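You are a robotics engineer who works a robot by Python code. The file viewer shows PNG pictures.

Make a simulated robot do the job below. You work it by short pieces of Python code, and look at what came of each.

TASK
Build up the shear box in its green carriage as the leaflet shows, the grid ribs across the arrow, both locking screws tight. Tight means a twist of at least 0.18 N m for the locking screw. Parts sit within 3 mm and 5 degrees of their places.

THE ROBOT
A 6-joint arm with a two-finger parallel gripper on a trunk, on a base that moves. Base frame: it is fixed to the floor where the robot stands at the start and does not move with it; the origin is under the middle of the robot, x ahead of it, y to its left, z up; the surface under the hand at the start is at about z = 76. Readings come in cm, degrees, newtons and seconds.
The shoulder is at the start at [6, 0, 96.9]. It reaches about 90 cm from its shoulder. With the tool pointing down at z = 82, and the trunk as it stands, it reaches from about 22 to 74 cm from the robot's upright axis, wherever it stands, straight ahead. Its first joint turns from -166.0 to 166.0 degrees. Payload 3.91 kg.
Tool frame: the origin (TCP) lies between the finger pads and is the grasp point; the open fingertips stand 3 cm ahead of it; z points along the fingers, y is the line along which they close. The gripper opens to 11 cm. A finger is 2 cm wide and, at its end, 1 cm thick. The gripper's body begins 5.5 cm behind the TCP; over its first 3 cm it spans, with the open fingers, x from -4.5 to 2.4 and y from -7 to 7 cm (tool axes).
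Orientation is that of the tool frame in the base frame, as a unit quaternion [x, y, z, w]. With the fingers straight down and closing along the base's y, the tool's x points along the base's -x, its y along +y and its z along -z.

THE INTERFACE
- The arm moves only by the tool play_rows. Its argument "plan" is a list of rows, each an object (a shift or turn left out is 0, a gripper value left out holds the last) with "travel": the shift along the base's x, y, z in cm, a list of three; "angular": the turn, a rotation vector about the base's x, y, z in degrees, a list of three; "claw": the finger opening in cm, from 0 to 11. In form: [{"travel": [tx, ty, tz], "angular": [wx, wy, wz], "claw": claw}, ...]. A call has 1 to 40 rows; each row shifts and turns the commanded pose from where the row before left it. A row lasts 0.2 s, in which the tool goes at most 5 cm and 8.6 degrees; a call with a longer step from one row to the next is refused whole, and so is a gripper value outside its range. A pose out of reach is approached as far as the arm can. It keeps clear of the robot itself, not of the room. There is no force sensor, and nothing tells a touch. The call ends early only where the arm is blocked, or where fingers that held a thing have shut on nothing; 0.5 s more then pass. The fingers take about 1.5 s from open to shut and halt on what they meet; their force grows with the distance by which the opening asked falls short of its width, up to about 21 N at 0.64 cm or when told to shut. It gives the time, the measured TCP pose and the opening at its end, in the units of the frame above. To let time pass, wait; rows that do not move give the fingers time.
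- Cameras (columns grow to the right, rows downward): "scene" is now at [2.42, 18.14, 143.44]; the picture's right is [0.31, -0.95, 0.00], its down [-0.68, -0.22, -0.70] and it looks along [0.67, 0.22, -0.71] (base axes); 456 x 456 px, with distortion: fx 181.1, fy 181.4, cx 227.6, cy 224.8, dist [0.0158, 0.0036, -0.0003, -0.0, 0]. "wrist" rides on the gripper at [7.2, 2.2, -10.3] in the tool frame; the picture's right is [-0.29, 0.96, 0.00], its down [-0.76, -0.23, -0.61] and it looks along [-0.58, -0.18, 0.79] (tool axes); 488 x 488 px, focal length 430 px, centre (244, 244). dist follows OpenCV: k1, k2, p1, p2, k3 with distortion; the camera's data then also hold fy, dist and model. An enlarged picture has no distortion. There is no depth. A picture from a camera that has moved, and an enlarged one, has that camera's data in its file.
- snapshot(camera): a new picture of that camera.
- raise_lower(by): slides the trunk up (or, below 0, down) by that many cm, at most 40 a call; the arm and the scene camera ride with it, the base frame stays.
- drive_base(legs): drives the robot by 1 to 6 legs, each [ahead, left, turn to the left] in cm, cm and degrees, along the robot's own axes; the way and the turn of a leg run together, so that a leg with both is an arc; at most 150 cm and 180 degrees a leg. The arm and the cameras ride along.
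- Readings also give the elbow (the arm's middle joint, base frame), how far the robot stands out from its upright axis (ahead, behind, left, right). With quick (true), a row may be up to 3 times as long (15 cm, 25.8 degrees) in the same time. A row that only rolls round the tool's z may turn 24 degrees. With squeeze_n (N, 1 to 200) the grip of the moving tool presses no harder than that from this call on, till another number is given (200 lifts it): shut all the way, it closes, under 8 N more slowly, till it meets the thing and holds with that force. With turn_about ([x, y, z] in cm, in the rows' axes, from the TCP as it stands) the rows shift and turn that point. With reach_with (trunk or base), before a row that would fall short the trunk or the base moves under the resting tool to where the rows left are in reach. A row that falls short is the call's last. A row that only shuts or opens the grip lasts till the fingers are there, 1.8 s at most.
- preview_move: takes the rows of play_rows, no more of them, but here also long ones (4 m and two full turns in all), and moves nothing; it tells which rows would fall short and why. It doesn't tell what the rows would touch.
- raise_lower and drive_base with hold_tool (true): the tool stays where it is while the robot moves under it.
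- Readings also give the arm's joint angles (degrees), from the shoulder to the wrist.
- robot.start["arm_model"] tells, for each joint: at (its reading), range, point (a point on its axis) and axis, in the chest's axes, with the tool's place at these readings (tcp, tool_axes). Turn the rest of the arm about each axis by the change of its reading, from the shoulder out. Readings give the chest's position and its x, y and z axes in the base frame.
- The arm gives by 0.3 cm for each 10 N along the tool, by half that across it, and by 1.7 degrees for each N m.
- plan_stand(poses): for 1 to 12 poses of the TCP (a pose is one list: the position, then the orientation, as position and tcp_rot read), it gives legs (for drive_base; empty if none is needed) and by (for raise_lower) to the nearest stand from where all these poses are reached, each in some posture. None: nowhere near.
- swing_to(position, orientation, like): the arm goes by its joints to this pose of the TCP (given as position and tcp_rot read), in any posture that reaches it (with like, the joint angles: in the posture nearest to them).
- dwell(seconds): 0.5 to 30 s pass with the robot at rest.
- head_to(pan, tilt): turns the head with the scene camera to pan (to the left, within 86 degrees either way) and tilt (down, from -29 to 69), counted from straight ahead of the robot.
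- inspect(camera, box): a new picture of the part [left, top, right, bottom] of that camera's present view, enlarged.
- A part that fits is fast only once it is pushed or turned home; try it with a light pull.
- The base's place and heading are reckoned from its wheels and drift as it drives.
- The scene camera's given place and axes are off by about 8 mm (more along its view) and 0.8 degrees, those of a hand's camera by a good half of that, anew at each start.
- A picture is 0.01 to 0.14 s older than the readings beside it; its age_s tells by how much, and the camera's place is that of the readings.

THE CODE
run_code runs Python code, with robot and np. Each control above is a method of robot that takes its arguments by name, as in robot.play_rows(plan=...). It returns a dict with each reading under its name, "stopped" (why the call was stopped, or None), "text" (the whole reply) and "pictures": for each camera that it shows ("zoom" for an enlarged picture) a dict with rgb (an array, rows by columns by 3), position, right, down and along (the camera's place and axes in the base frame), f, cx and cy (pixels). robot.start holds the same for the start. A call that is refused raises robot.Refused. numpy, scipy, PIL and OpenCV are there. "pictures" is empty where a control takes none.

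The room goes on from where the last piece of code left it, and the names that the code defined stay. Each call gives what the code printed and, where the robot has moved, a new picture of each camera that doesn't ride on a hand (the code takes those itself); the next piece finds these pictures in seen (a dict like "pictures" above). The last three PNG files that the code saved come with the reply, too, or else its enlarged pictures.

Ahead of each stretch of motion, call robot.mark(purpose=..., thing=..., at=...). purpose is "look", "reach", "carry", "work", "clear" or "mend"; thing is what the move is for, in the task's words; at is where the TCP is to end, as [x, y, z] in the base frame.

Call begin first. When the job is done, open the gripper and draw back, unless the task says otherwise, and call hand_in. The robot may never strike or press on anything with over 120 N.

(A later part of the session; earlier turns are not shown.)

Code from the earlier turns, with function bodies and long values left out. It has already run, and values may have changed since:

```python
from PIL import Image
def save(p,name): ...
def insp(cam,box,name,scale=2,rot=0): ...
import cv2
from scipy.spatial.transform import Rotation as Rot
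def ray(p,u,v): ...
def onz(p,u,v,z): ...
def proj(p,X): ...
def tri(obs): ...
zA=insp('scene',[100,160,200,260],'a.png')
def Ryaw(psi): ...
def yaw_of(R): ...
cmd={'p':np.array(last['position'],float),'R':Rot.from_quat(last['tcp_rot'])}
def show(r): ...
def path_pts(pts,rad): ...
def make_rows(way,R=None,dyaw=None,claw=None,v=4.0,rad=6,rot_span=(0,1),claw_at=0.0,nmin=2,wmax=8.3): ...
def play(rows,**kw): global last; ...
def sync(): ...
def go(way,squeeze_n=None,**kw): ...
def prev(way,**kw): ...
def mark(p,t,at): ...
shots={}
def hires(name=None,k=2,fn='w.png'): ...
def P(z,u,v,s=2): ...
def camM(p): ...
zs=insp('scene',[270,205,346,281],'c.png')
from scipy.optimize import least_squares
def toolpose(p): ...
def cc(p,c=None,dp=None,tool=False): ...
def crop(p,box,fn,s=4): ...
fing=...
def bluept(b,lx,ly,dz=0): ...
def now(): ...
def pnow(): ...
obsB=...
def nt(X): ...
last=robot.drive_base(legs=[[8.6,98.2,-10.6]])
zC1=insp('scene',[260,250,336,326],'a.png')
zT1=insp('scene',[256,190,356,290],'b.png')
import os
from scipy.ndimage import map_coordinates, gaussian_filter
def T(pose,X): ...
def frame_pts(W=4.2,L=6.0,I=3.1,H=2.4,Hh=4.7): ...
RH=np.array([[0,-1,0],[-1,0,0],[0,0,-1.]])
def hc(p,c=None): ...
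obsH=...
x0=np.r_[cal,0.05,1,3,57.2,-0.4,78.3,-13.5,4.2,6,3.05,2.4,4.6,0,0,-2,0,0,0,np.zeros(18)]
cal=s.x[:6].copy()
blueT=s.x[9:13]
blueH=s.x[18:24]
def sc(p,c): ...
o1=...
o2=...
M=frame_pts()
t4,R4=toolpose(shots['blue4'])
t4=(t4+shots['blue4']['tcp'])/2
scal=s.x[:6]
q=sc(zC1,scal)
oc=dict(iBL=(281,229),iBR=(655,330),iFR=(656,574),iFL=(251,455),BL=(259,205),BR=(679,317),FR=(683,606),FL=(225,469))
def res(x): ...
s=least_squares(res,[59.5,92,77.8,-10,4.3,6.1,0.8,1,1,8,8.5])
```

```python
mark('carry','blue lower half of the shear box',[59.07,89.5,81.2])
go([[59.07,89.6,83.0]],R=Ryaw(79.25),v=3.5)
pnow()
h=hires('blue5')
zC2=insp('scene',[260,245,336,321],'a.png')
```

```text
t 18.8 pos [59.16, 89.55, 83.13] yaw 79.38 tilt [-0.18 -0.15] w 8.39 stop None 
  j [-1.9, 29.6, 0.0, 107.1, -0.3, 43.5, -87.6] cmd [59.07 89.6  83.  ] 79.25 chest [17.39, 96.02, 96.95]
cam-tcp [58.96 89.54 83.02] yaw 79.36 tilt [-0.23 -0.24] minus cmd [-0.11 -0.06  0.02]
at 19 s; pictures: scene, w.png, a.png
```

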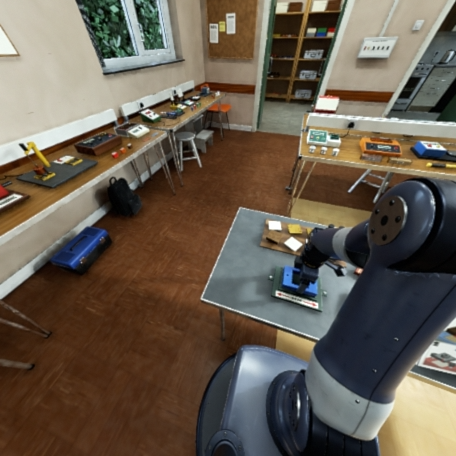

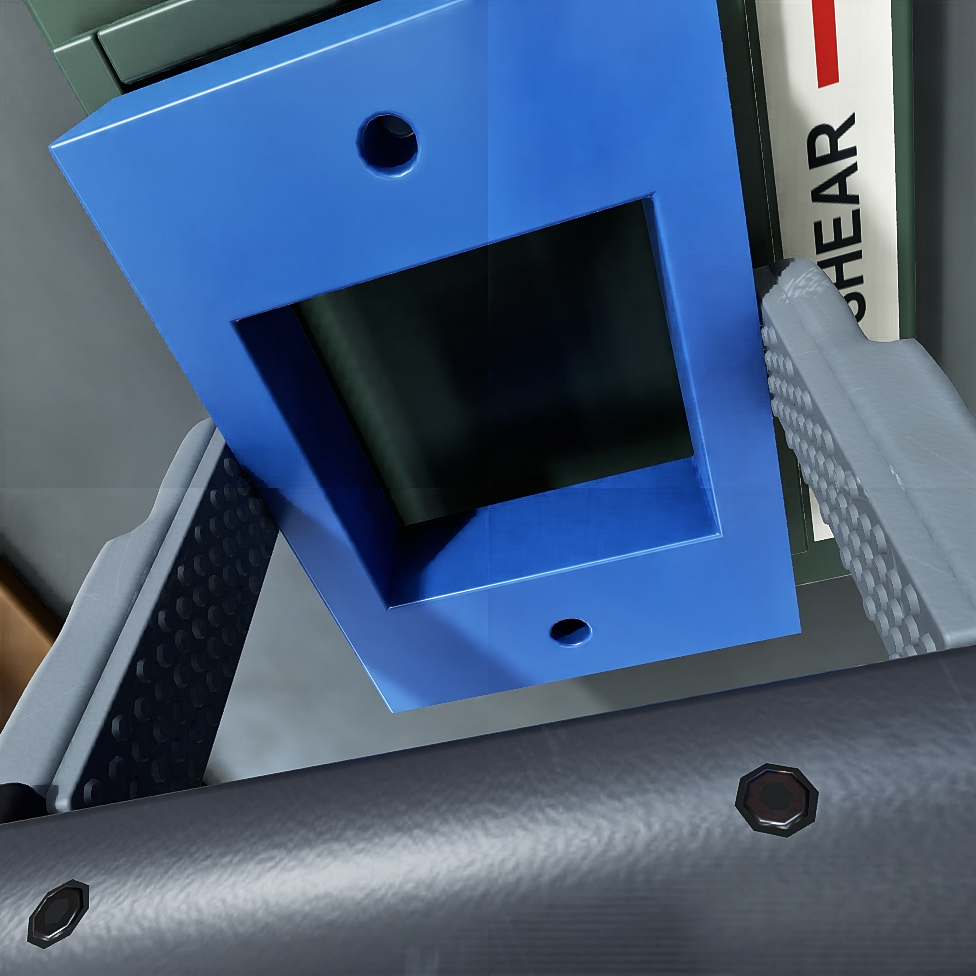

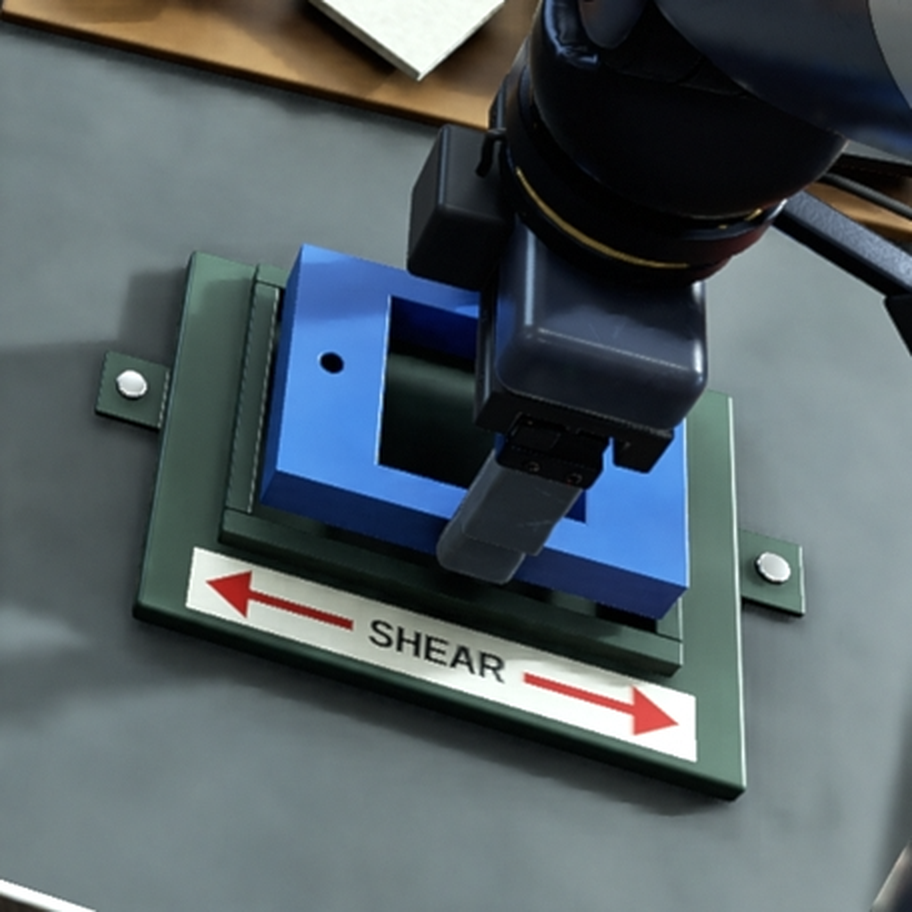

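```python
h=shots['blue5']; qh=hc(h); qs=sc(zC2,scal)
ob=dict(BL=(303,244),FL=(277,469),FR=(688,586),iBL=(390,295),iFL=(380,465),iFR=(585,523),hL=(331,362),FLb=(260,502),FRb=(661,619))
oc2={k:(u-1.5,v+59.3) for k,(u,v) in oc.items()}
def linedist(q,A,B,uv):
    a,b=proj(q,[A,B]); d=(b-a)/np.linalg.norm(b-a); w=np.array(uv)-a; return d[0]*w[1]-d[1]*w[0]
def res(x):
    b=x[:6]; W,L,wall=x[6:9]; hp=x[9:15]; r=[b[4]/0.3,b[5]/0.3]+list((hp-[59.07,89.57,83.05,-10.65,0,0])/[.2,.2,.2,.3,.3,.3])
    for n,uv in ob.items(): r+=list(proj(qs,T(hp,T(blueH,M[n])))[0]*2-uv)
    for n,sx,sy in (('FL',-1,1),('BL',1,1),('FR',-1,-1),('BR',1,-1)):
        r+=list(proj(qs,T(hp,T(b,(sx*W,sy*L,0))))[0]*2-oc2['i'+n]); r+=list(proj(qs,T(hp,T(b,(sx*(W+wall),sy*(L+wall),0))))[0]*2-oc2[n])
    for X,uv in (((W,-L,0),(122,84)),((W+wall,-L-wall,0),(52,51)),((W,-L-wall,0),(94,33)),((-W-wall,L+wall,0),(807,550))):
        r+=list((proj(qh,T(b,X))[0]-uv)/1.5)
    r+=[linedist(qh,T(b,(-W-wall,L,0)),T(b,(-W-wall,-L,0)),(752,50))/1.5]
    return np.array(r)
s=least_squares(res,[0,0,-5.2,0,0,0,4.3,6.1,.8,59.07,89.57,83.05,-10.65,0,0]); print(s.cost,s.x,'\n',s.fun); print(blueH,T(blueH,(0,0,-2.4)))
```

```text
18.36577230173213 [ -0.03   0.18  -4.96  -0.34  -0.28  -0.01   4.32   6.12   0.76  59.09  89.52  82.84 -10.61  -0.06   0.1 ] 
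 [-0.94 -0.05  0.12 -0.24 -1.07  0.14 -0.2   0.32  0.23 -0.91  0.59 -0.82  0.06 -0.2   0.11 -0.36 -3.46 -1.37  1.27  0.08  1.24  0.5   0.52  1.71 -1.2   0.65
  0.35  0.38 -0.69  0.9  -0.63 -0.29  1.54 -0.49  0.81  0.48  0.41 -0.22 -0.42 -0.04 -0.68 -0.22  0.21  0.69 -0.17 -1.02  0.64  0.16 -0.48  1.04  0.54]
[-0.    0.13 -1.94  0.04  0.17 -0.35] [ 0.01  0.13 -4.34]
at 19 s; pictures: none, as the robot has not moved
```

```python
def hvec(v): return Rot.from_euler('z',yaw_of(cmd['R'])-90,degrees=True).apply(np.array(v,float))
p=cmd['p'].copy()
go([p+hvec([-0.04,0.05,-0.4]),p+hvec([-0.04,0.05,-1.62])],R=Ryaw(78.95),v=0.4,rad=0.2,rot_span=(0,0.3))
pnow()
h=hires('blue6')
zC3=insp('scene',[260,245,336,321],'a.png')
```

```text
t 20.2 pos [59.11, 89.59, 81.43] yaw 78.96 tilt [-0.35 -0.29] w 8.39 stop None 
  j [-2.1, 31.8, 0.0, 107.6, -0.4, 40.8, -87.0] cmd [59.04 89.66 81.38] 78.95 chest [17.4, 96.01, 96.95]
cam-tcp [59.11 89.58 81.41] yaw 78.84 tilt [-0.25 -0.25] minus cmd [ 0.07 -0.07  0.03]
at 20 s; pictures: scene, w.png, a.png
```

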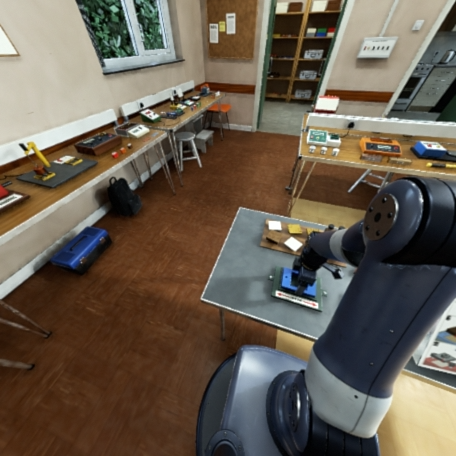

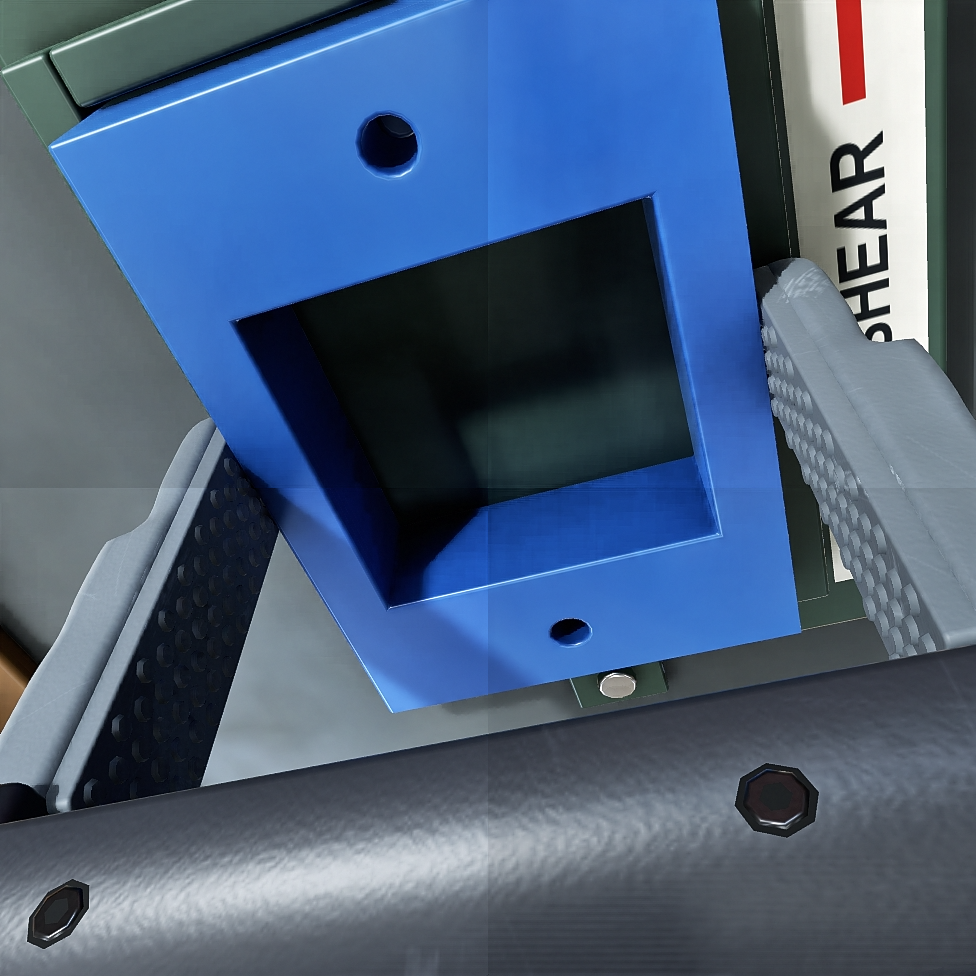

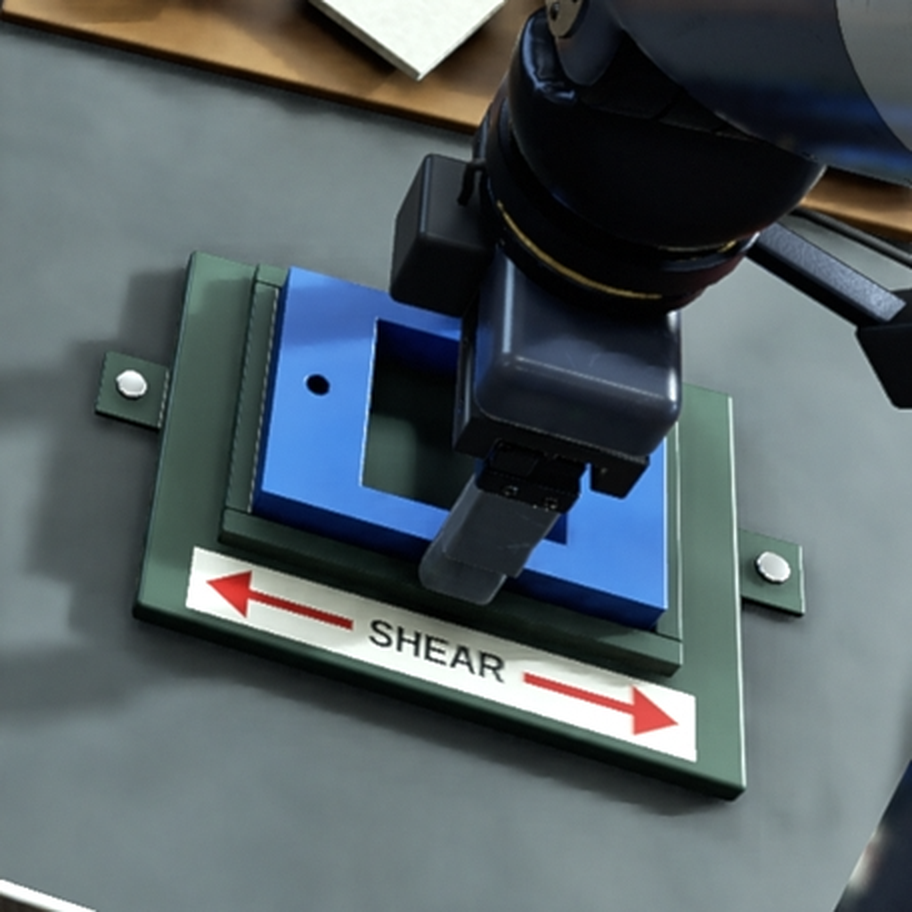

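```python
h=shots['blue6']; qh=hc(h)
def res(b):
    W,L,wall=4.31,6.11,0.78; r=[]
    for X,uv in (((W,-L,0),(80,107)),((W+wall,-L-wall,0),(2,72)),((W,-L-wall,0),(48,52)),((-W-wall,L+wall,0),(829,596))):
        r+=list((proj(qh,T(np.r_[b,-.28,0],X))[0]-uv)/1.5)
    return r
s=least_squares(res,[0,0,-3.4,0]); print(s.x,s.cost)
qs=sc(zT1,scal); qa=sc(zA,scal)
SQ=[(1,1),(1,-1),(-1,-1),(-1,1)]
tray=dict(black=[(629,515),(755,534),(780,635),(646,613)],stoneA=[(330,426),(428,494),(359,556),(259,484)],stoneB=[(118,280),(225,287),(236,364),(123,357)],
 grid1=[(292,310),(402,313),(425,391),(310,390)],soil=[(150,358),(251,402),(203,479),(98,428)],pad=[(457,447),(581,471),(591,565),(459,538)])
parts={}
for k,pts in tray.items():
    def res(b): return np.concatenate([proj(qs,T(b,(3*sx,3*sy,0)))[0]*2-uv for (sx,sy),uv in zip(SQ,pts)])
    s=least_squares(res,[80,85,79,-10]); parts[k]=s.x; print(k,s.x,s.cost)
q4=cc(shots['blue4'])
print('stoneB',tri([P(qs,225,287),(q4,33,361)]),tri([P(qs,118,280),(q4,102,436)]))
print('pad',tri([P(qs,457,447),(q4,26,96)]),tri([P(qs,459,538),(q4,131,51)]))
print('grid',tri([P(qs,310,390),(q4,74,248)]))
print('tray',tri([P(qs,100,260),(q4,83,448)]),tri([P(qs,41,510),(q4,357,374)]))
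```

```text
[-0.02  0.11 -3.47  0.13] 3.0320979469243077
black [75.45 72.31 78.13 -5.19] 3.7511454322294564
stoneA [ 78.55  89.03  78.11 -42.17] 0.4904416492424835
stoneB [88.66 97.12 79.05  1.46] 1.4522305968601472
grid1 [87.81 87.39 78.96  4.  ] 8.022135114202467
soil [ 81.98  97.41  78.62 -27.71] 14.141079279756095
pad [77.22 81.07 79.85 -8.22] 0.6513675411703559
stoneB (array([92.55, 93.83, 78.02]), [0.24079597551498116, 0.24079597551500306]) (array([92.84, 99.84, 77.65]), [0.1536693390199938, 0.15366933901997537])
pad (array([81.6 , 82.88, 78.5 ]), [0.21210670621491298, 0.21210670621489966]) (array([75.84, 83.67, 78.2 ]), [0.19191254005881844, 0.1919125400587908])
grid (array([85.55, 89.73, 77.61]), [0.17349606018129793, 0.1734960601813074])
tray (array([ 95.91, 100.55,  76.18]), [0.22248102429189967, 0.22248102429187064]) (array([ 76.63, 104.02,  76.06]), [0.14944601586589104, 0.14944601586588097])
at 20 s; pictures: none, as the robot has not moved
```

```python
b0=onz(*P(qa,838,293),76.5); print(b0,[ (z,onz(*P(qa,822,238),z)) for z in (80,81,82)],[ (z,onz(*P(qa,811,190),z)) for z in (83,84,85)])
print('ball',onz(*P(qs,702,467),78.2))
p=cmd['p'].copy()
play([{'travel':[0,0,-0.14]},{'claw':9.4}])
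h=hires('blue7',fn=None)
mark('reach','black base plate',[75.45,72.3,81.0])
go([p+[0,0,6.5],[75.4,72.4,88],[75.4,72.4,85.5]],R=Ryaw(84.8),claw=7.2,claw_at=0.3,rad=[4,3])
pnow()
h=hires('black0')
```

```text
[85.9  67.85 76.5 ] [(80, array([87.06, 69.1 , 80.  ])), (81, array([85.72, 68.3 , 81.  ])), (82, array([84.38, 67.5 , 82.  ]))] [(83, array([88.08, 69.96, 83.  ])), (84, array([86.66, 69.11, 84.  ])), (85, array([85.23, 68.25, 85.  ]))]
ball [82.38 70.47 78.2 ]
t 20.9 pos [59.12, 89.47, 81.42] yaw 79.04 tilt [-0.35 -0.29] w 9.36 stop None 
  j [-2.2, 32.1, 0.0, 107.4, -0.4, 40.7, -87.0] cmd [59.04 89.66 81.24] 78.95 chest [17.38, 96.02, 96.95]
t 24.2 pos [75.57, 72.46, 85.56] yaw 84.57 tilt [-0.25 -0.07] w 7.2 stop None 
  j [12.8, 52.2, 0.0, 60.1, -0.2, 67.9, -107.8] cmd [75.4 72.4 85.5] 84.80 chest [17.42, 95.98, 96.95]
cam-tcp [75.5  72.24 85.52] yaw 84.49 tilt [-0.29 -0.19] minus cmd [ 0.1  -0.16  0.02]
at 24 s; pictures: scene, w.png
```

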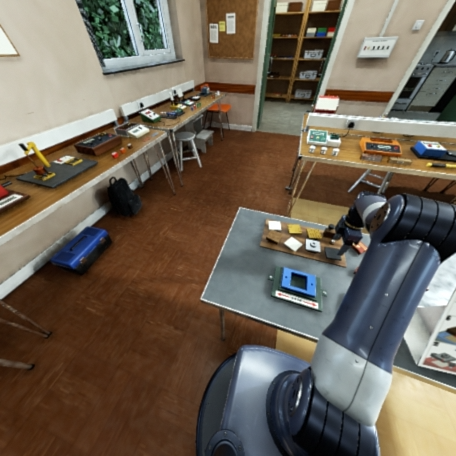

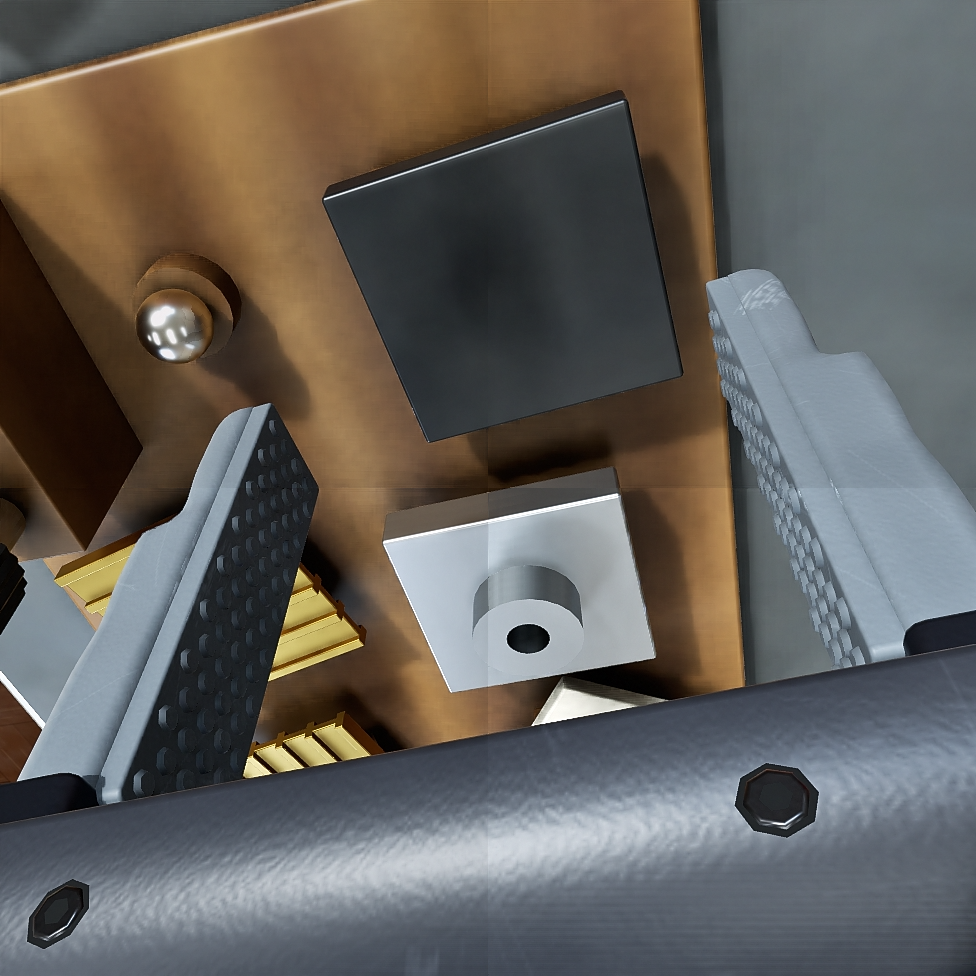

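```python
def edge_samples(q,A,B,rng=6,n=25,t0=0.08,t1=0.92,sig=1.0):
    if '_g' not in q: q['_g']=gaussian_filter(np.asarray(q['rgb'],float),(sig,sig,0))
    img=q['_g']; a,b=proj(q,[A,B]); d=(b-a)/np.linalg.norm(b-a); nn=np.array([-d[1],d[0]])
    ss=np.arange(-rng,rng+.01,0.25); out=[]
    for t in np.linspace(t0,t1,n):
        c=a+(b-a)*t
        if min(c)<3 or c[0]>img.shape[1]-3 or c[1]>img.shape[0]-3: continue
        prof=0
        for o in (-2,-1,0,1,2):
            pts=c+d*o+ss[:,None]*nn-0.5
            prof=prof+np.stack([map_coordinates(img[...,k],[pts[:,1],pts[:,0]],order=1,mode='nearest') for k in range(3)],1)/5
        g=np.linalg.norm(gaussian_filter(np.gradient(prof,axis=0),(2,0)),axis=1)*4; i=int(np.argmax(g))
        if 0<i<len(ss)-1 and g[i]>2.0: out.append(c+ss[i]*nn)
    return np.array(out).reshape(-1,2)
def edgefit(views,x0,prior=None,rngs=(10,5,3),fn=None):
    # views: list of (q, f(x)->list of (A,B[,t0,t1]))
    x=np.array(x0,float)
    for rng in rngs:
        S=[[edge_samples(q,e[0],e[1],rng,25,*e[2:]) for e in f(x)] for q,f in views]
        def res(x):
            r=[np.asarray(prior(x),float)] if prior else []
            for (q,f),sv in zip(views,S):
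                for e,pts in zip(f(x),sv):
                    a,b=proj(q,[e[0],e[1]]); d=(b-a)/np.linalg.norm(b-a); w=pts-a; r.append(d[0]*w[:,1]-d[1]*w[:,0])
            return np.concatenate(r)
        s=least_squares(res,x,loss='soft_l1',f_scale=0.5); x=s.x
    if fn:
        q,f=views[0]; im=np.ascontiguousarray(q['rgb']).copy()
        for e,pts in zip(f(x),S[0]):
            a,b=proj(q,[e[0],e[1]])-0.5; cv2.line(im,tuple(int(v*16) for v in a),tuple(int(v*16) for v in b),(0,255,0),1,cv2.LINE_AA,4)
            for u in pts-0.5: cv2.circle(im,tuple(int(v*16) for v in u),20,(255,0,255),-1,cv2.LINE_AA,4)
        Image.fromarray(im).save(fn)
    print('edgefit',np.array2string(x,precision=3),'med res %.2f'%np.median(np.abs(s.fun)),'n',len(s.fun))
    return x
def ptfit(q,pts,x0,a=3.0):
    def res(b): return np.concatenate([proj(q,T(b,(a*sx,a*sy,0)))[0]-uv for (sx,sy),uv in zip(SQ,pts) if uv is not None])
    s=least_squares(res,x0); print('ptfit',s.x,'%.2f'%s.cost); return s.x
def plate_edges(b,th,a=2.99,held=False):
    c=lambda sx,sy,z=0: T(b,(a*sx,a*sy,z))
    E=[(c(1,1),c(-1,1)),(c(1,-1,-th),c(-1,-1,-th)),(c(1,-1),c(-1,-1))]
    for sx in (1,-1):
        E+= [(c(sx,-1),c(sx,1),0.05,0.3),(c(sx,-1),c(sx,1),0.78,0.95)] if held else [(c(sx,-1),c(sx,1))]
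    return E
h=shots['black0']; qh=hc(h)
b=ptfit(qh,[(429,443),(322,200),(626,97),(683,376)],[0,0,-7,0])
x=edgefit([(qh,lambda x:plate_edges(x[:6],x[6]))],np.r_[b,0,0,0.55],rngs=(4,3),fn='a.png')
x=edgefit([(qh,lambda x:plate_edges(np.r_[x[:4],-0.2,0.25],x[4]))],np.r_[b,0.55],rngs=(4,3))
q=cc(h)
for uv,uv2 in zip([(429,443),(322,200),(626,97),(683,376)],tray['black']): print(tri([(q,*uv),P(qs,*uv2)]))
bp=ptfit(q,[(450,692),(383,543),(619,494),(655,658)],[77,81,79,-8])
zS=insp('scene',[290,205,366,281],'b.png')
zS2=insp('scene',[260,245,336,321],'c.png')
```

```text
ptfit [-0.33  0.16 -7.13  0.46] 2.74
edgefit [-0.294  0.167 -7.158  0.117  0.041 -0.739  0.764] med res 0.08 n 116
edgefit [-0.29   0.156 -7.132  0.303  0.748] med res 0.14 n 121
(array([78.41, 75.13, 78.42]), [0.026201262431056437, 0.02620126243105326])
(array([77.91, 69.2 , 78.46]), [0.07587531784211922, 0.0758753178420877])
(array([71.94, 69.73, 78.37]), [0.07818522672173142, 0.07818522672170149])
(array([72.48, 75.72, 78.33]), [0.025662569398036957, 0.02566256939805073])
ptfit [78.12 80.65 78.65 -7.96] 0.98
at 24 s; pictures: a.png, b.png, c.png
```

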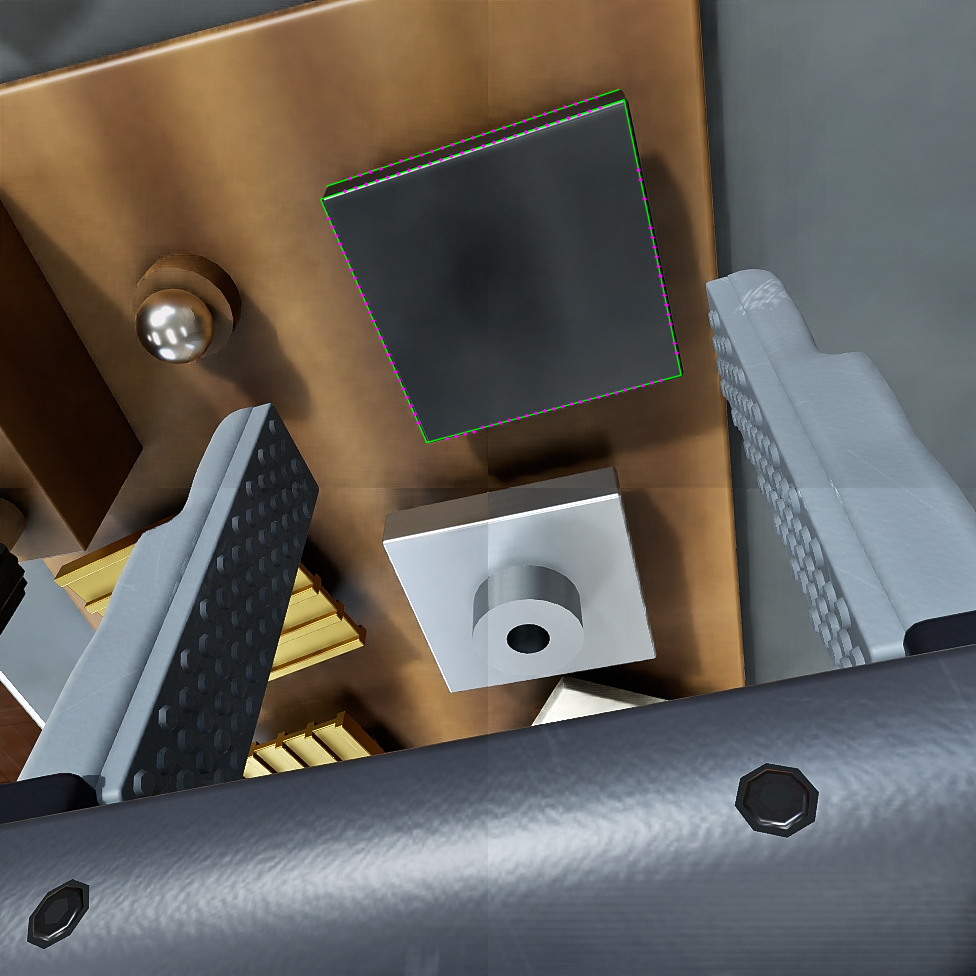

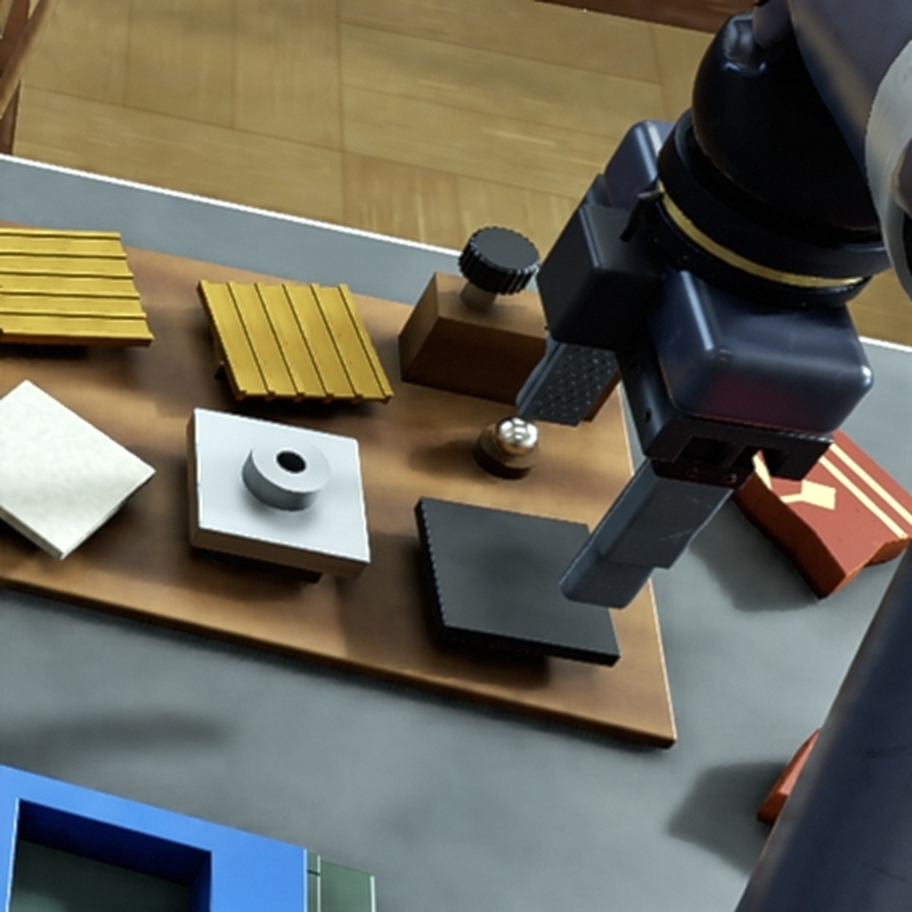

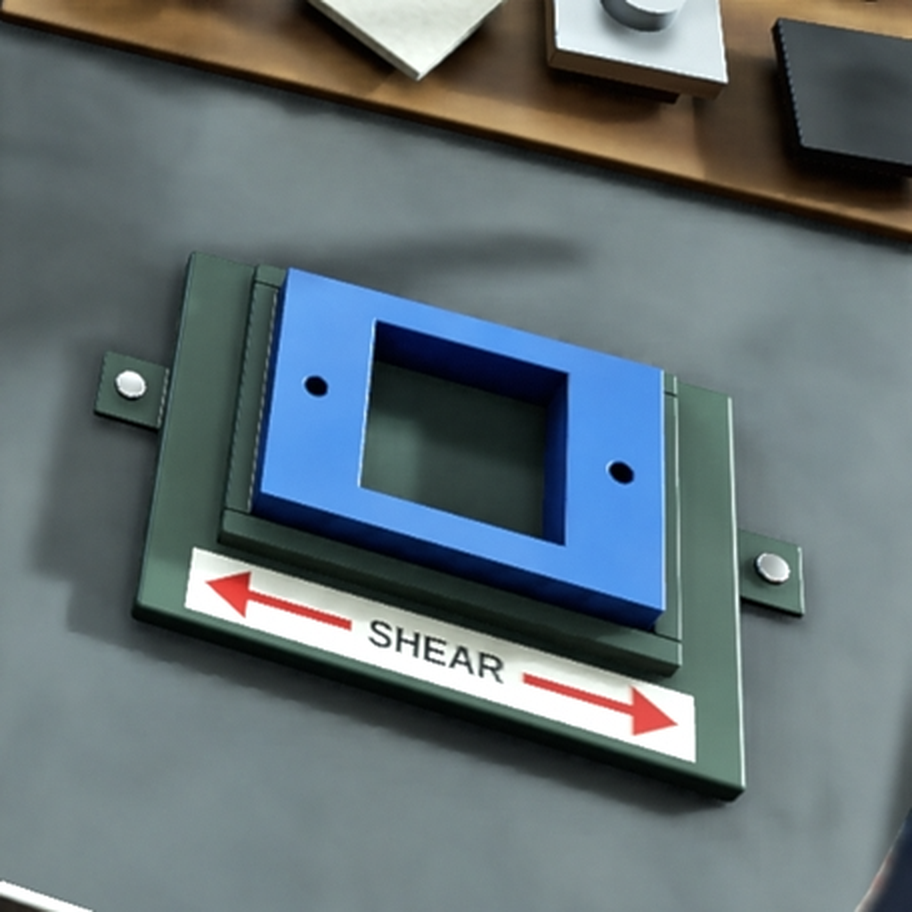

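```python
cmd['R']=Rot.from_rotvec(np.radians([-0.2,0.25,0]))*cmd['R']
p=cmd['p'].copy()
go([p+hvec([-0.31,0.13,-2.5]),p+hvec([-0.31,0.13,-4.64])],R=Ryaw(85.0),v=1.5,rad=1)
pnow()
h=hires('black1'); qh=hc(h)
x=edgefit([(qh,lambda x:plate_edges(np.r_[x[:4],0,0],x[4]))],[0,0,-2.5,0,0.75],rngs=(8,4,3),fn='w.png')
```

```text
t 25.9 pos [75.06, 72.54, 80.88] yaw 85.06 tilt [-0.08 -0.08] w 7.2 stop None 
  j [12.9, 55.3, 0.0, 63.1, 0.0, 61.5, -108.5] cmd [75.1  72.56 80.86] 85.00 chest [17.42, 95.98, 96.95]
cam-tcp [75.02 72.5  80.91] yaw 85.05 tilt [-0.05 -0.02] minus cmd [-0.08 -0.06  0.04]
edgefit [ 0.023 -0.07  -2.399 -0.376  0.728] med res 0.21 n 124
at 26 s; pictures: scene, w.png
```

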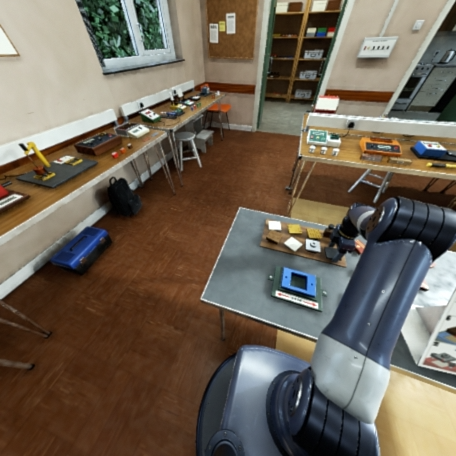

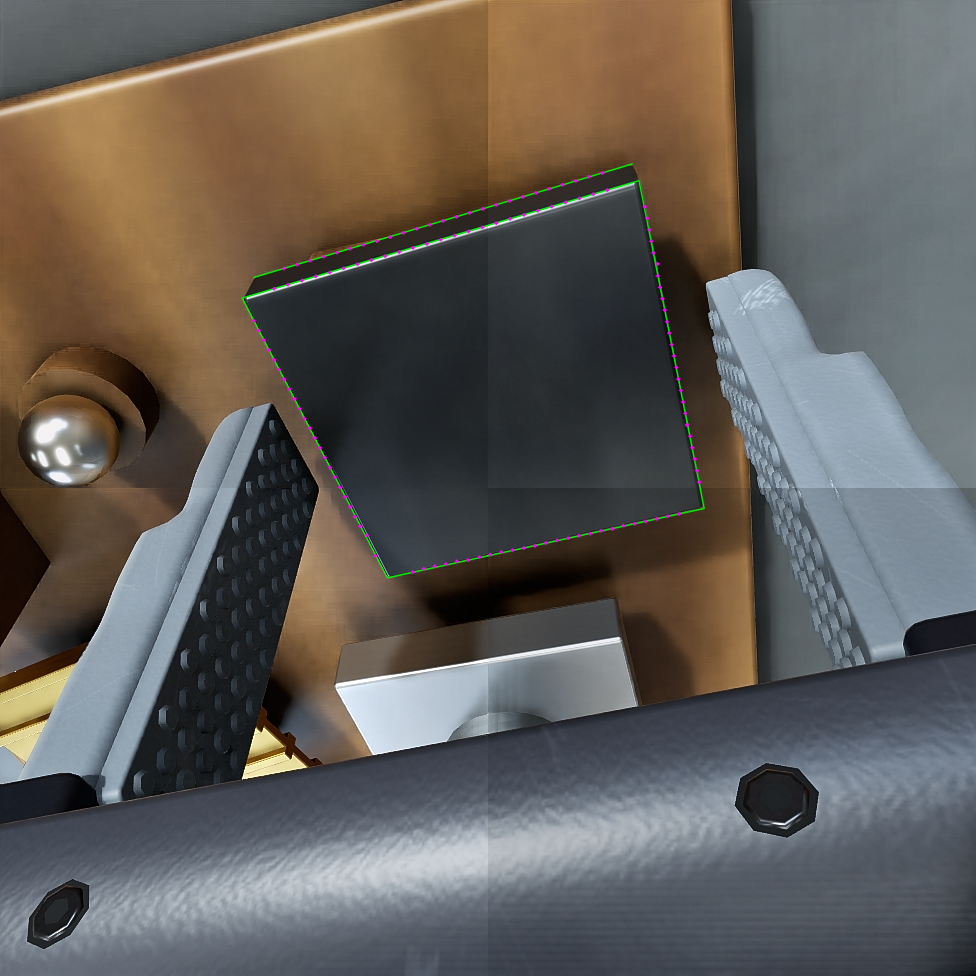

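```python
play([{'claw':0}],squeeze_n=14)
h=hires('black2'); qh=hc(h)
xh=edgefit([(qh,lambda x:plate_edges(x[:6],x[6],a=last['width']/2,held=True))],[0,-0.07,-2.4,0,0,0,0.75],rngs=(6,4,3),fn='a.png')
# blue half in the scene camera
q=sc(zS2,scal); ob=dict(BL=(289,267),BR=(664,370),FR=(665,613),FL=(261,491),iBL=(375,320),iBR=(568,374),iFR=(566,546),iFL=(360,486),hL=(316,385),hR=(621,472))
s=least_squares(lambda b:np.concatenate([proj(q,T(b,M[n]))[0]*2-uv for n,uv in ob.items()]+[[(b[2]-79.33)/0.03]]),[59,89.6,79.3,-11]); print(s.x,s.cost); box=s.x.copy()
if 5.6<last['width']<6.3:
    p=cmd['p'].copy(); tg=np.array([box[0],box[1],83.2])+[0,0.1,0]
    mark('carry','black base plate',[tg[0],tg[1],82.4])
    go([p+[0,0,5.5],tg+[0,0,3.2],tg],R=Ryaw(79.0),rad=[3,2.5],v=3.5)
    pnow(); h=hires('black3')
```

```text
t 26.6 pos [75.0, 72.48, 80.89] yaw 85.06 tilt [ 0.24 -0.09] w 5.95 stop None 
  j [13.0, 55.2, 0.0, 63.2, 0.2, 61.3, -108.7] cmd [75.1  72.56 80.86] 85.00 chest [17.42, 95.98, 96.95]
edgefit [-0.03  -0.075 -2.391 -0.225 -0.283  0.327  0.716] med res 0.10 n 172
[ 59.09  89.74  79.35 -11.14] 11.876091808771411
t 30.2 pos [59.26, 89.75, 83.36] yaw 79.13 tilt [0.18 0.15] w 5.93 stop None 
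  j [-2.1, 29.2, 0.0, 106.9, 0.3, 43.6, -87.7] cmd [59.09 89.84 83.2 ] 79.00 chest [17.38, 96.02, 96.95]
cam-tcp [59.25 89.61 83.16] yaw 78.99 tilt [0.22 0.05] minus cmd [ 0.16 -0.23 -0.04]
at 30 s; pictures: scene, a.png, w.png
```

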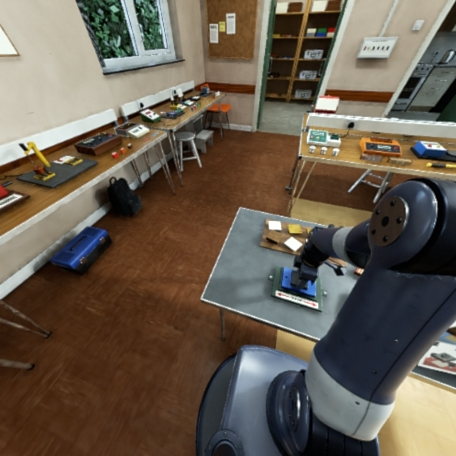

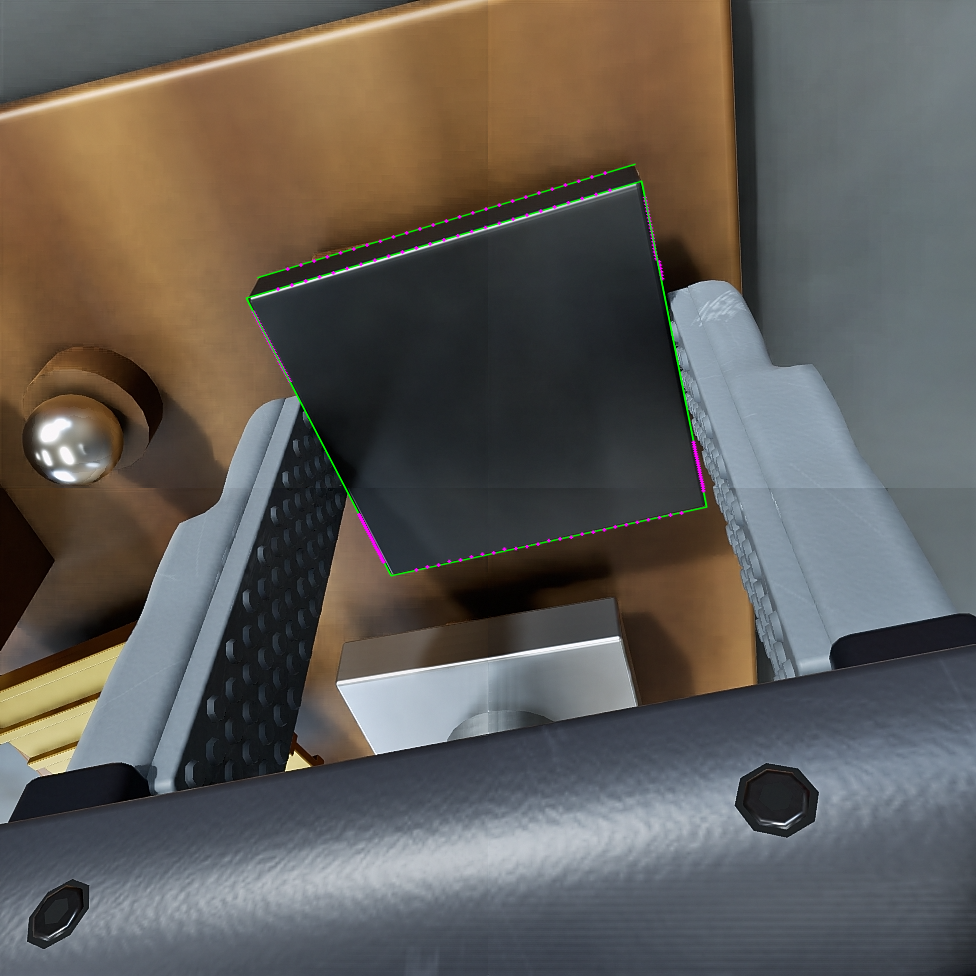

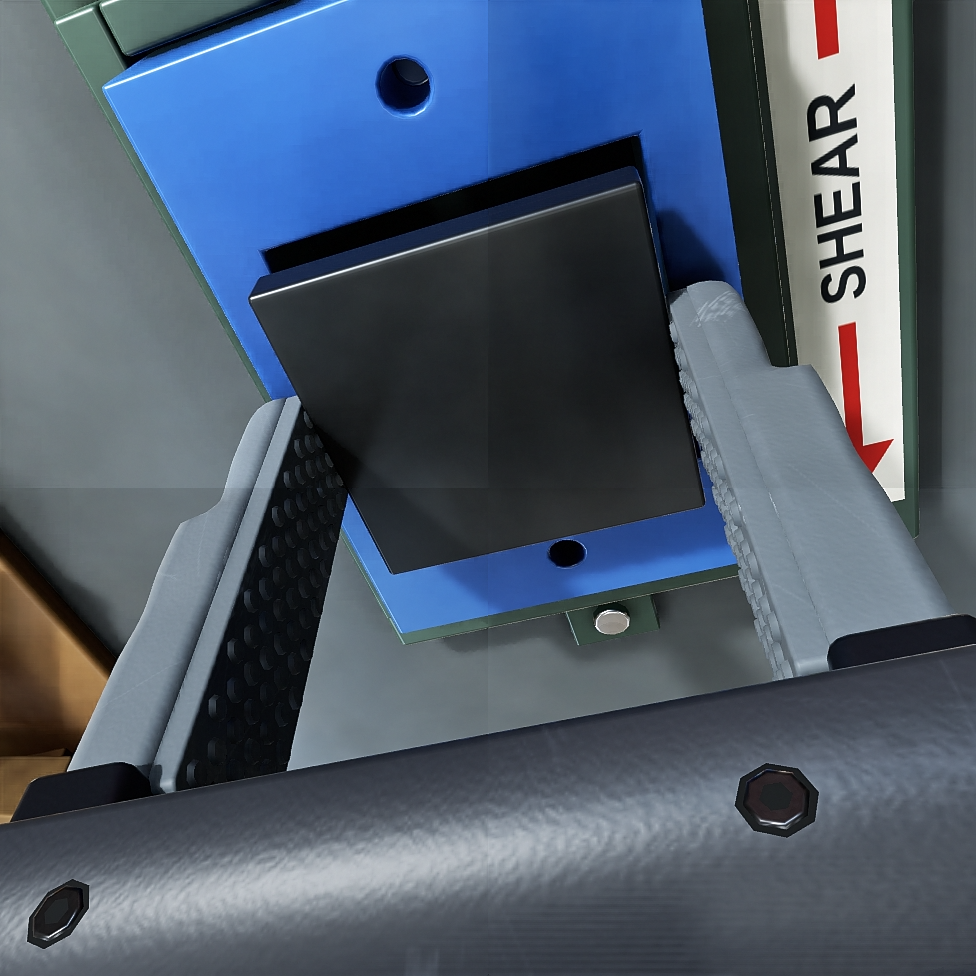

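```python
def frame_edges(b,W=4.2,L=6.0,I=3.1,inner=True):
    c=lambda x,y: T(b,(x,y,0))
    E=[(c(W,-L),c(-W,-L),0.03,0.9),(c(W,L),c(-W,L),0.03,0.88),(c(W,-L),c(W,L),0.02,0.45),(c(W,-L),c(W,L),0.8,0.98),(c(-W,-L),c(-W,L),0.02,0.44)]
    if inner: E+=[(c(I,-I),c(-I,-I))]
    return E
def frame_ptfit(q,o,x0,MM=None):
    MM=MM or M
    s=least_squares(lambda b:np.concatenate([proj(q,T(b,MM[n]))[0]-uv for n,uv in o.items()]),x0); print('frame pts',s.x,'%.2f'%s.cost); return s.x
h=shots['black3']; qh=hc(h)
b=frame_ptfit(qh,dict(BR=(103,88),hR=(404,87),hL=(566,553),BL=(400,633),iBR=(260,251),iFR=(640,133)),[0,0,-3.9,0,0,0])
xb=edgefit([(qh,lambda x:frame_edges(x))],b,rngs=(4,3),fn='a.png')
xh=edgefit([(qh,lambda x:plate_edges(x[:6],x[6],a=2.97,held=True))],[0,-0.07,-2.4,0,0,0,0.75],rngs=(5,4,3),fn='b.png')
print('plate bottom',T(xh[:6],(0,0,-xh[6])))
```

```text
frame pts [-0.11 -0.11 -3.87  0.01 -0.01  0.63] 2.23
edgefit [-0.138 -0.123 -3.843  0.028 -0.276  0.088] med res 0.02 n 124
edgefit [-0.027 -0.08  -2.396 -0.154 -0.323  0.266  0.715] med res 0.04 n 170
plate bottom [-0.03 -0.08 -3.11]
at 30 s; pictures: a.png, b.png
```

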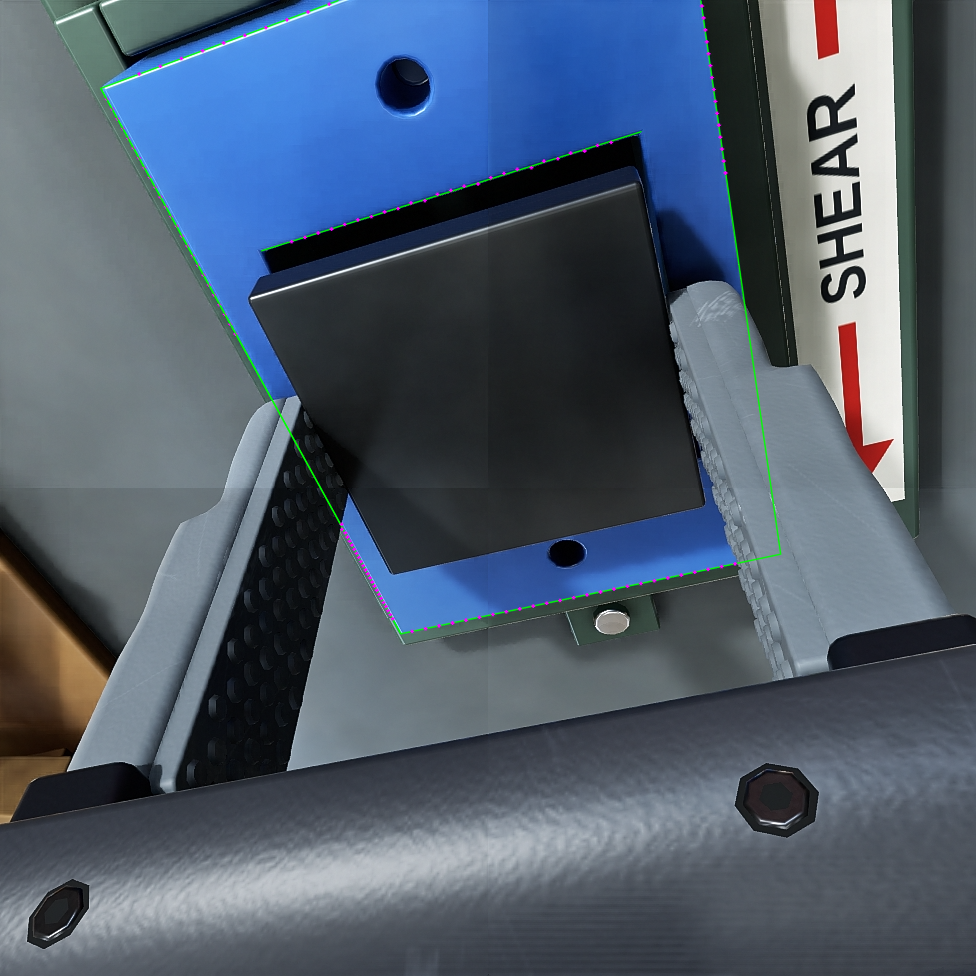

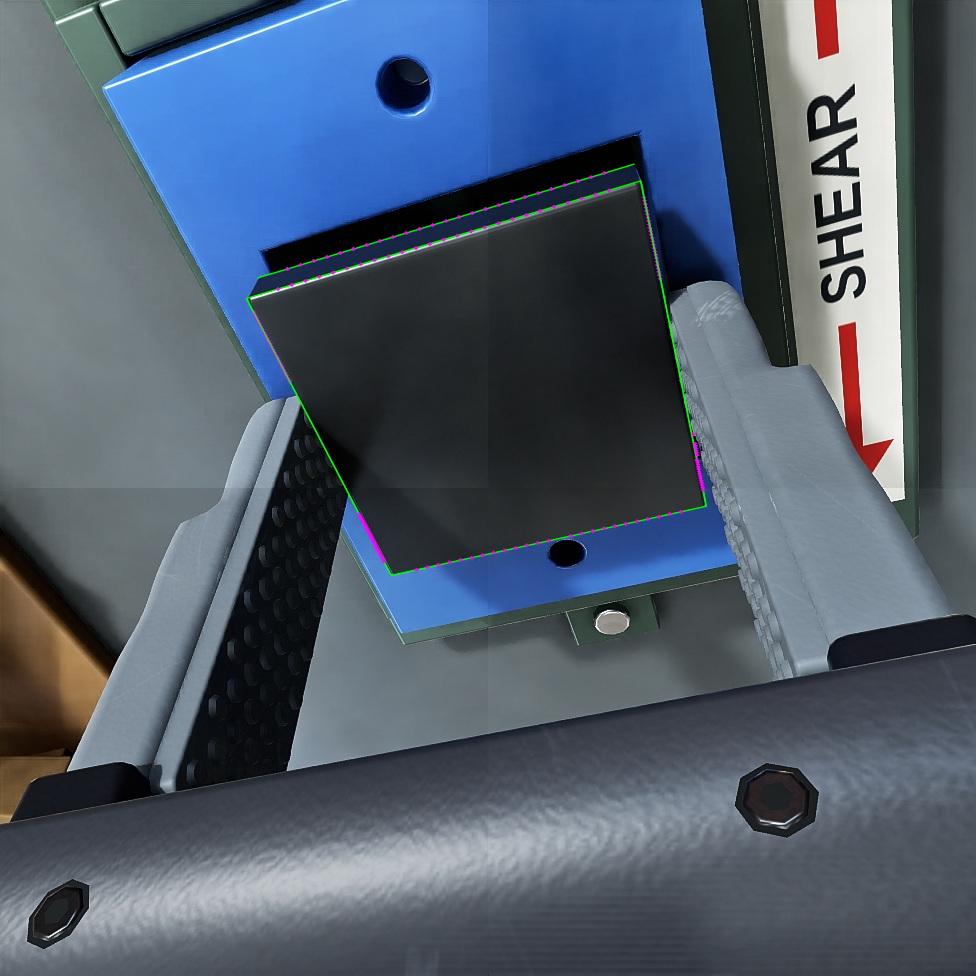

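```python
p=cmd['p'].copy()
go([p+hvec([-0.11,-0.04,-0.4]),p+hvec([-0.11,-0.04,-0.81])],v=0.4,rad=0.2)
h=hires('black4'); qh=hc(h)
xb=edgefit([(qh,lambda x:frame_edges(x,inner=False))],[-0.03,-0.08,-3.03,0,-.28,0.1],rngs=(7,4,3))
xh=edgefit([(qh,lambda x:plate_edges(x[:6],x[6],a=2.97,held=True))],xh,rngs=(3,3))
```

```text
t 31.1 pos [59.12, 89.61, 82.68] yaw 79.13 tilt [0.25 0.06] w 5.93 stop None 
  j [-2.1, 30.1, 0.0, 107.4, 0.2, 42.3, -87.6] cmd [58.97 89.82 82.39] 79.00 chest [17.38, 96.02, 96.95]
edgefit [-0.034 -0.064 -3.067  0.055 -0.257  0.089] med res 0.03 n 102
edgefit [-0.046 -0.094 -2.368 -0.315 -0.572 -0.083  0.697] med res 0.05 n 162
at 31 s; pictures: scene, w.png
```

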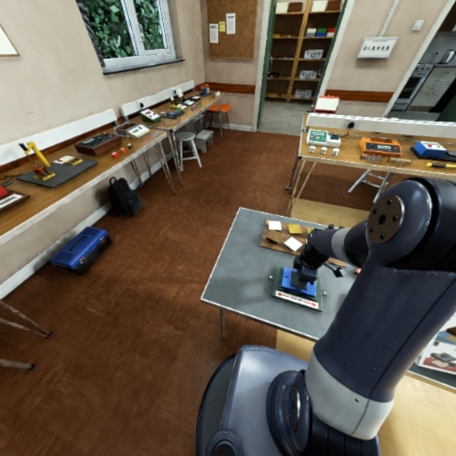

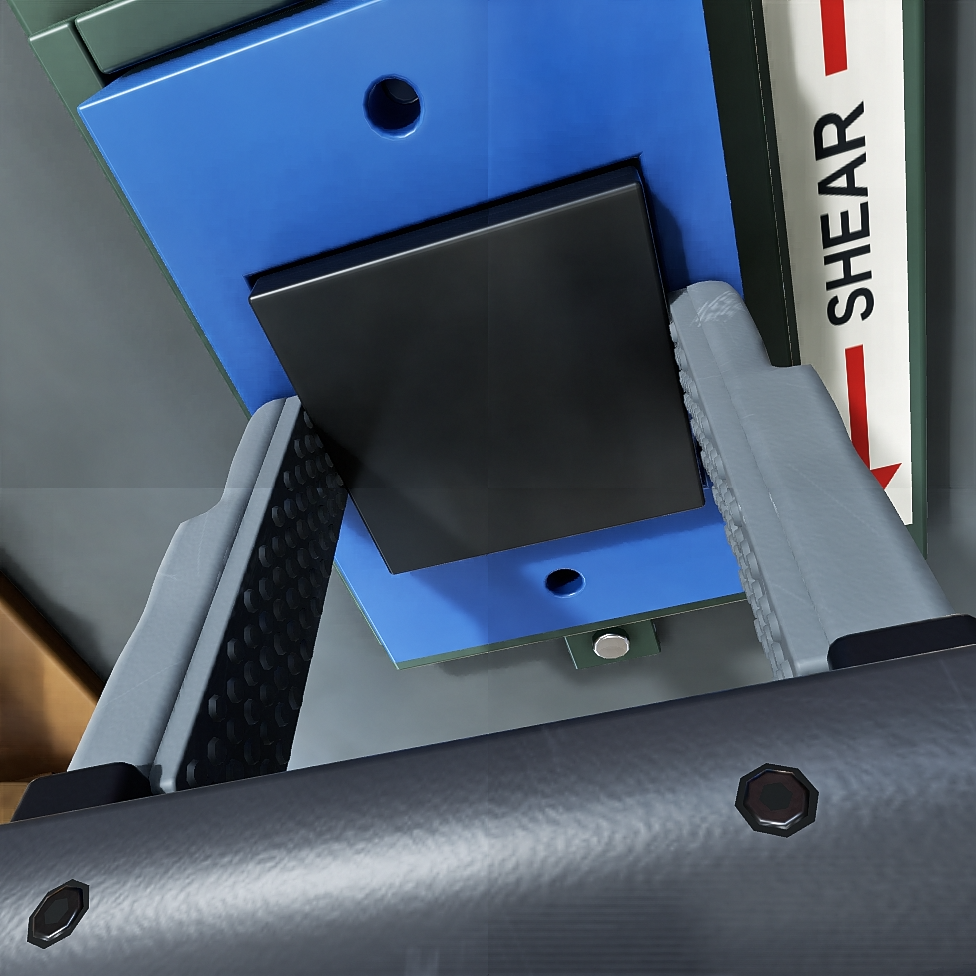

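```python
boxcmd=cmd['p']+hvec(xb[:3])
mark('clear','black base plate',cmd['p'])
play([{'claw':7.2}])
h=hires('black5'); qh=hc(h)
print(boxcmd)
```

```text
t 32.2 pos [59.11, 89.85, 82.55] yaw 79.13 tilt [0.09 0.07] w 7.19 stop None 
  j [-2.2, 30.1, 0.0, 107.4, 0.1, 42.4, -87.5] cmd [58.97 89.82 82.39] 79.00 chest [17.37, 96.02, 96.95]
[58.93 89.77 79.32]
at 32 s; pictures: scene, w.png
```

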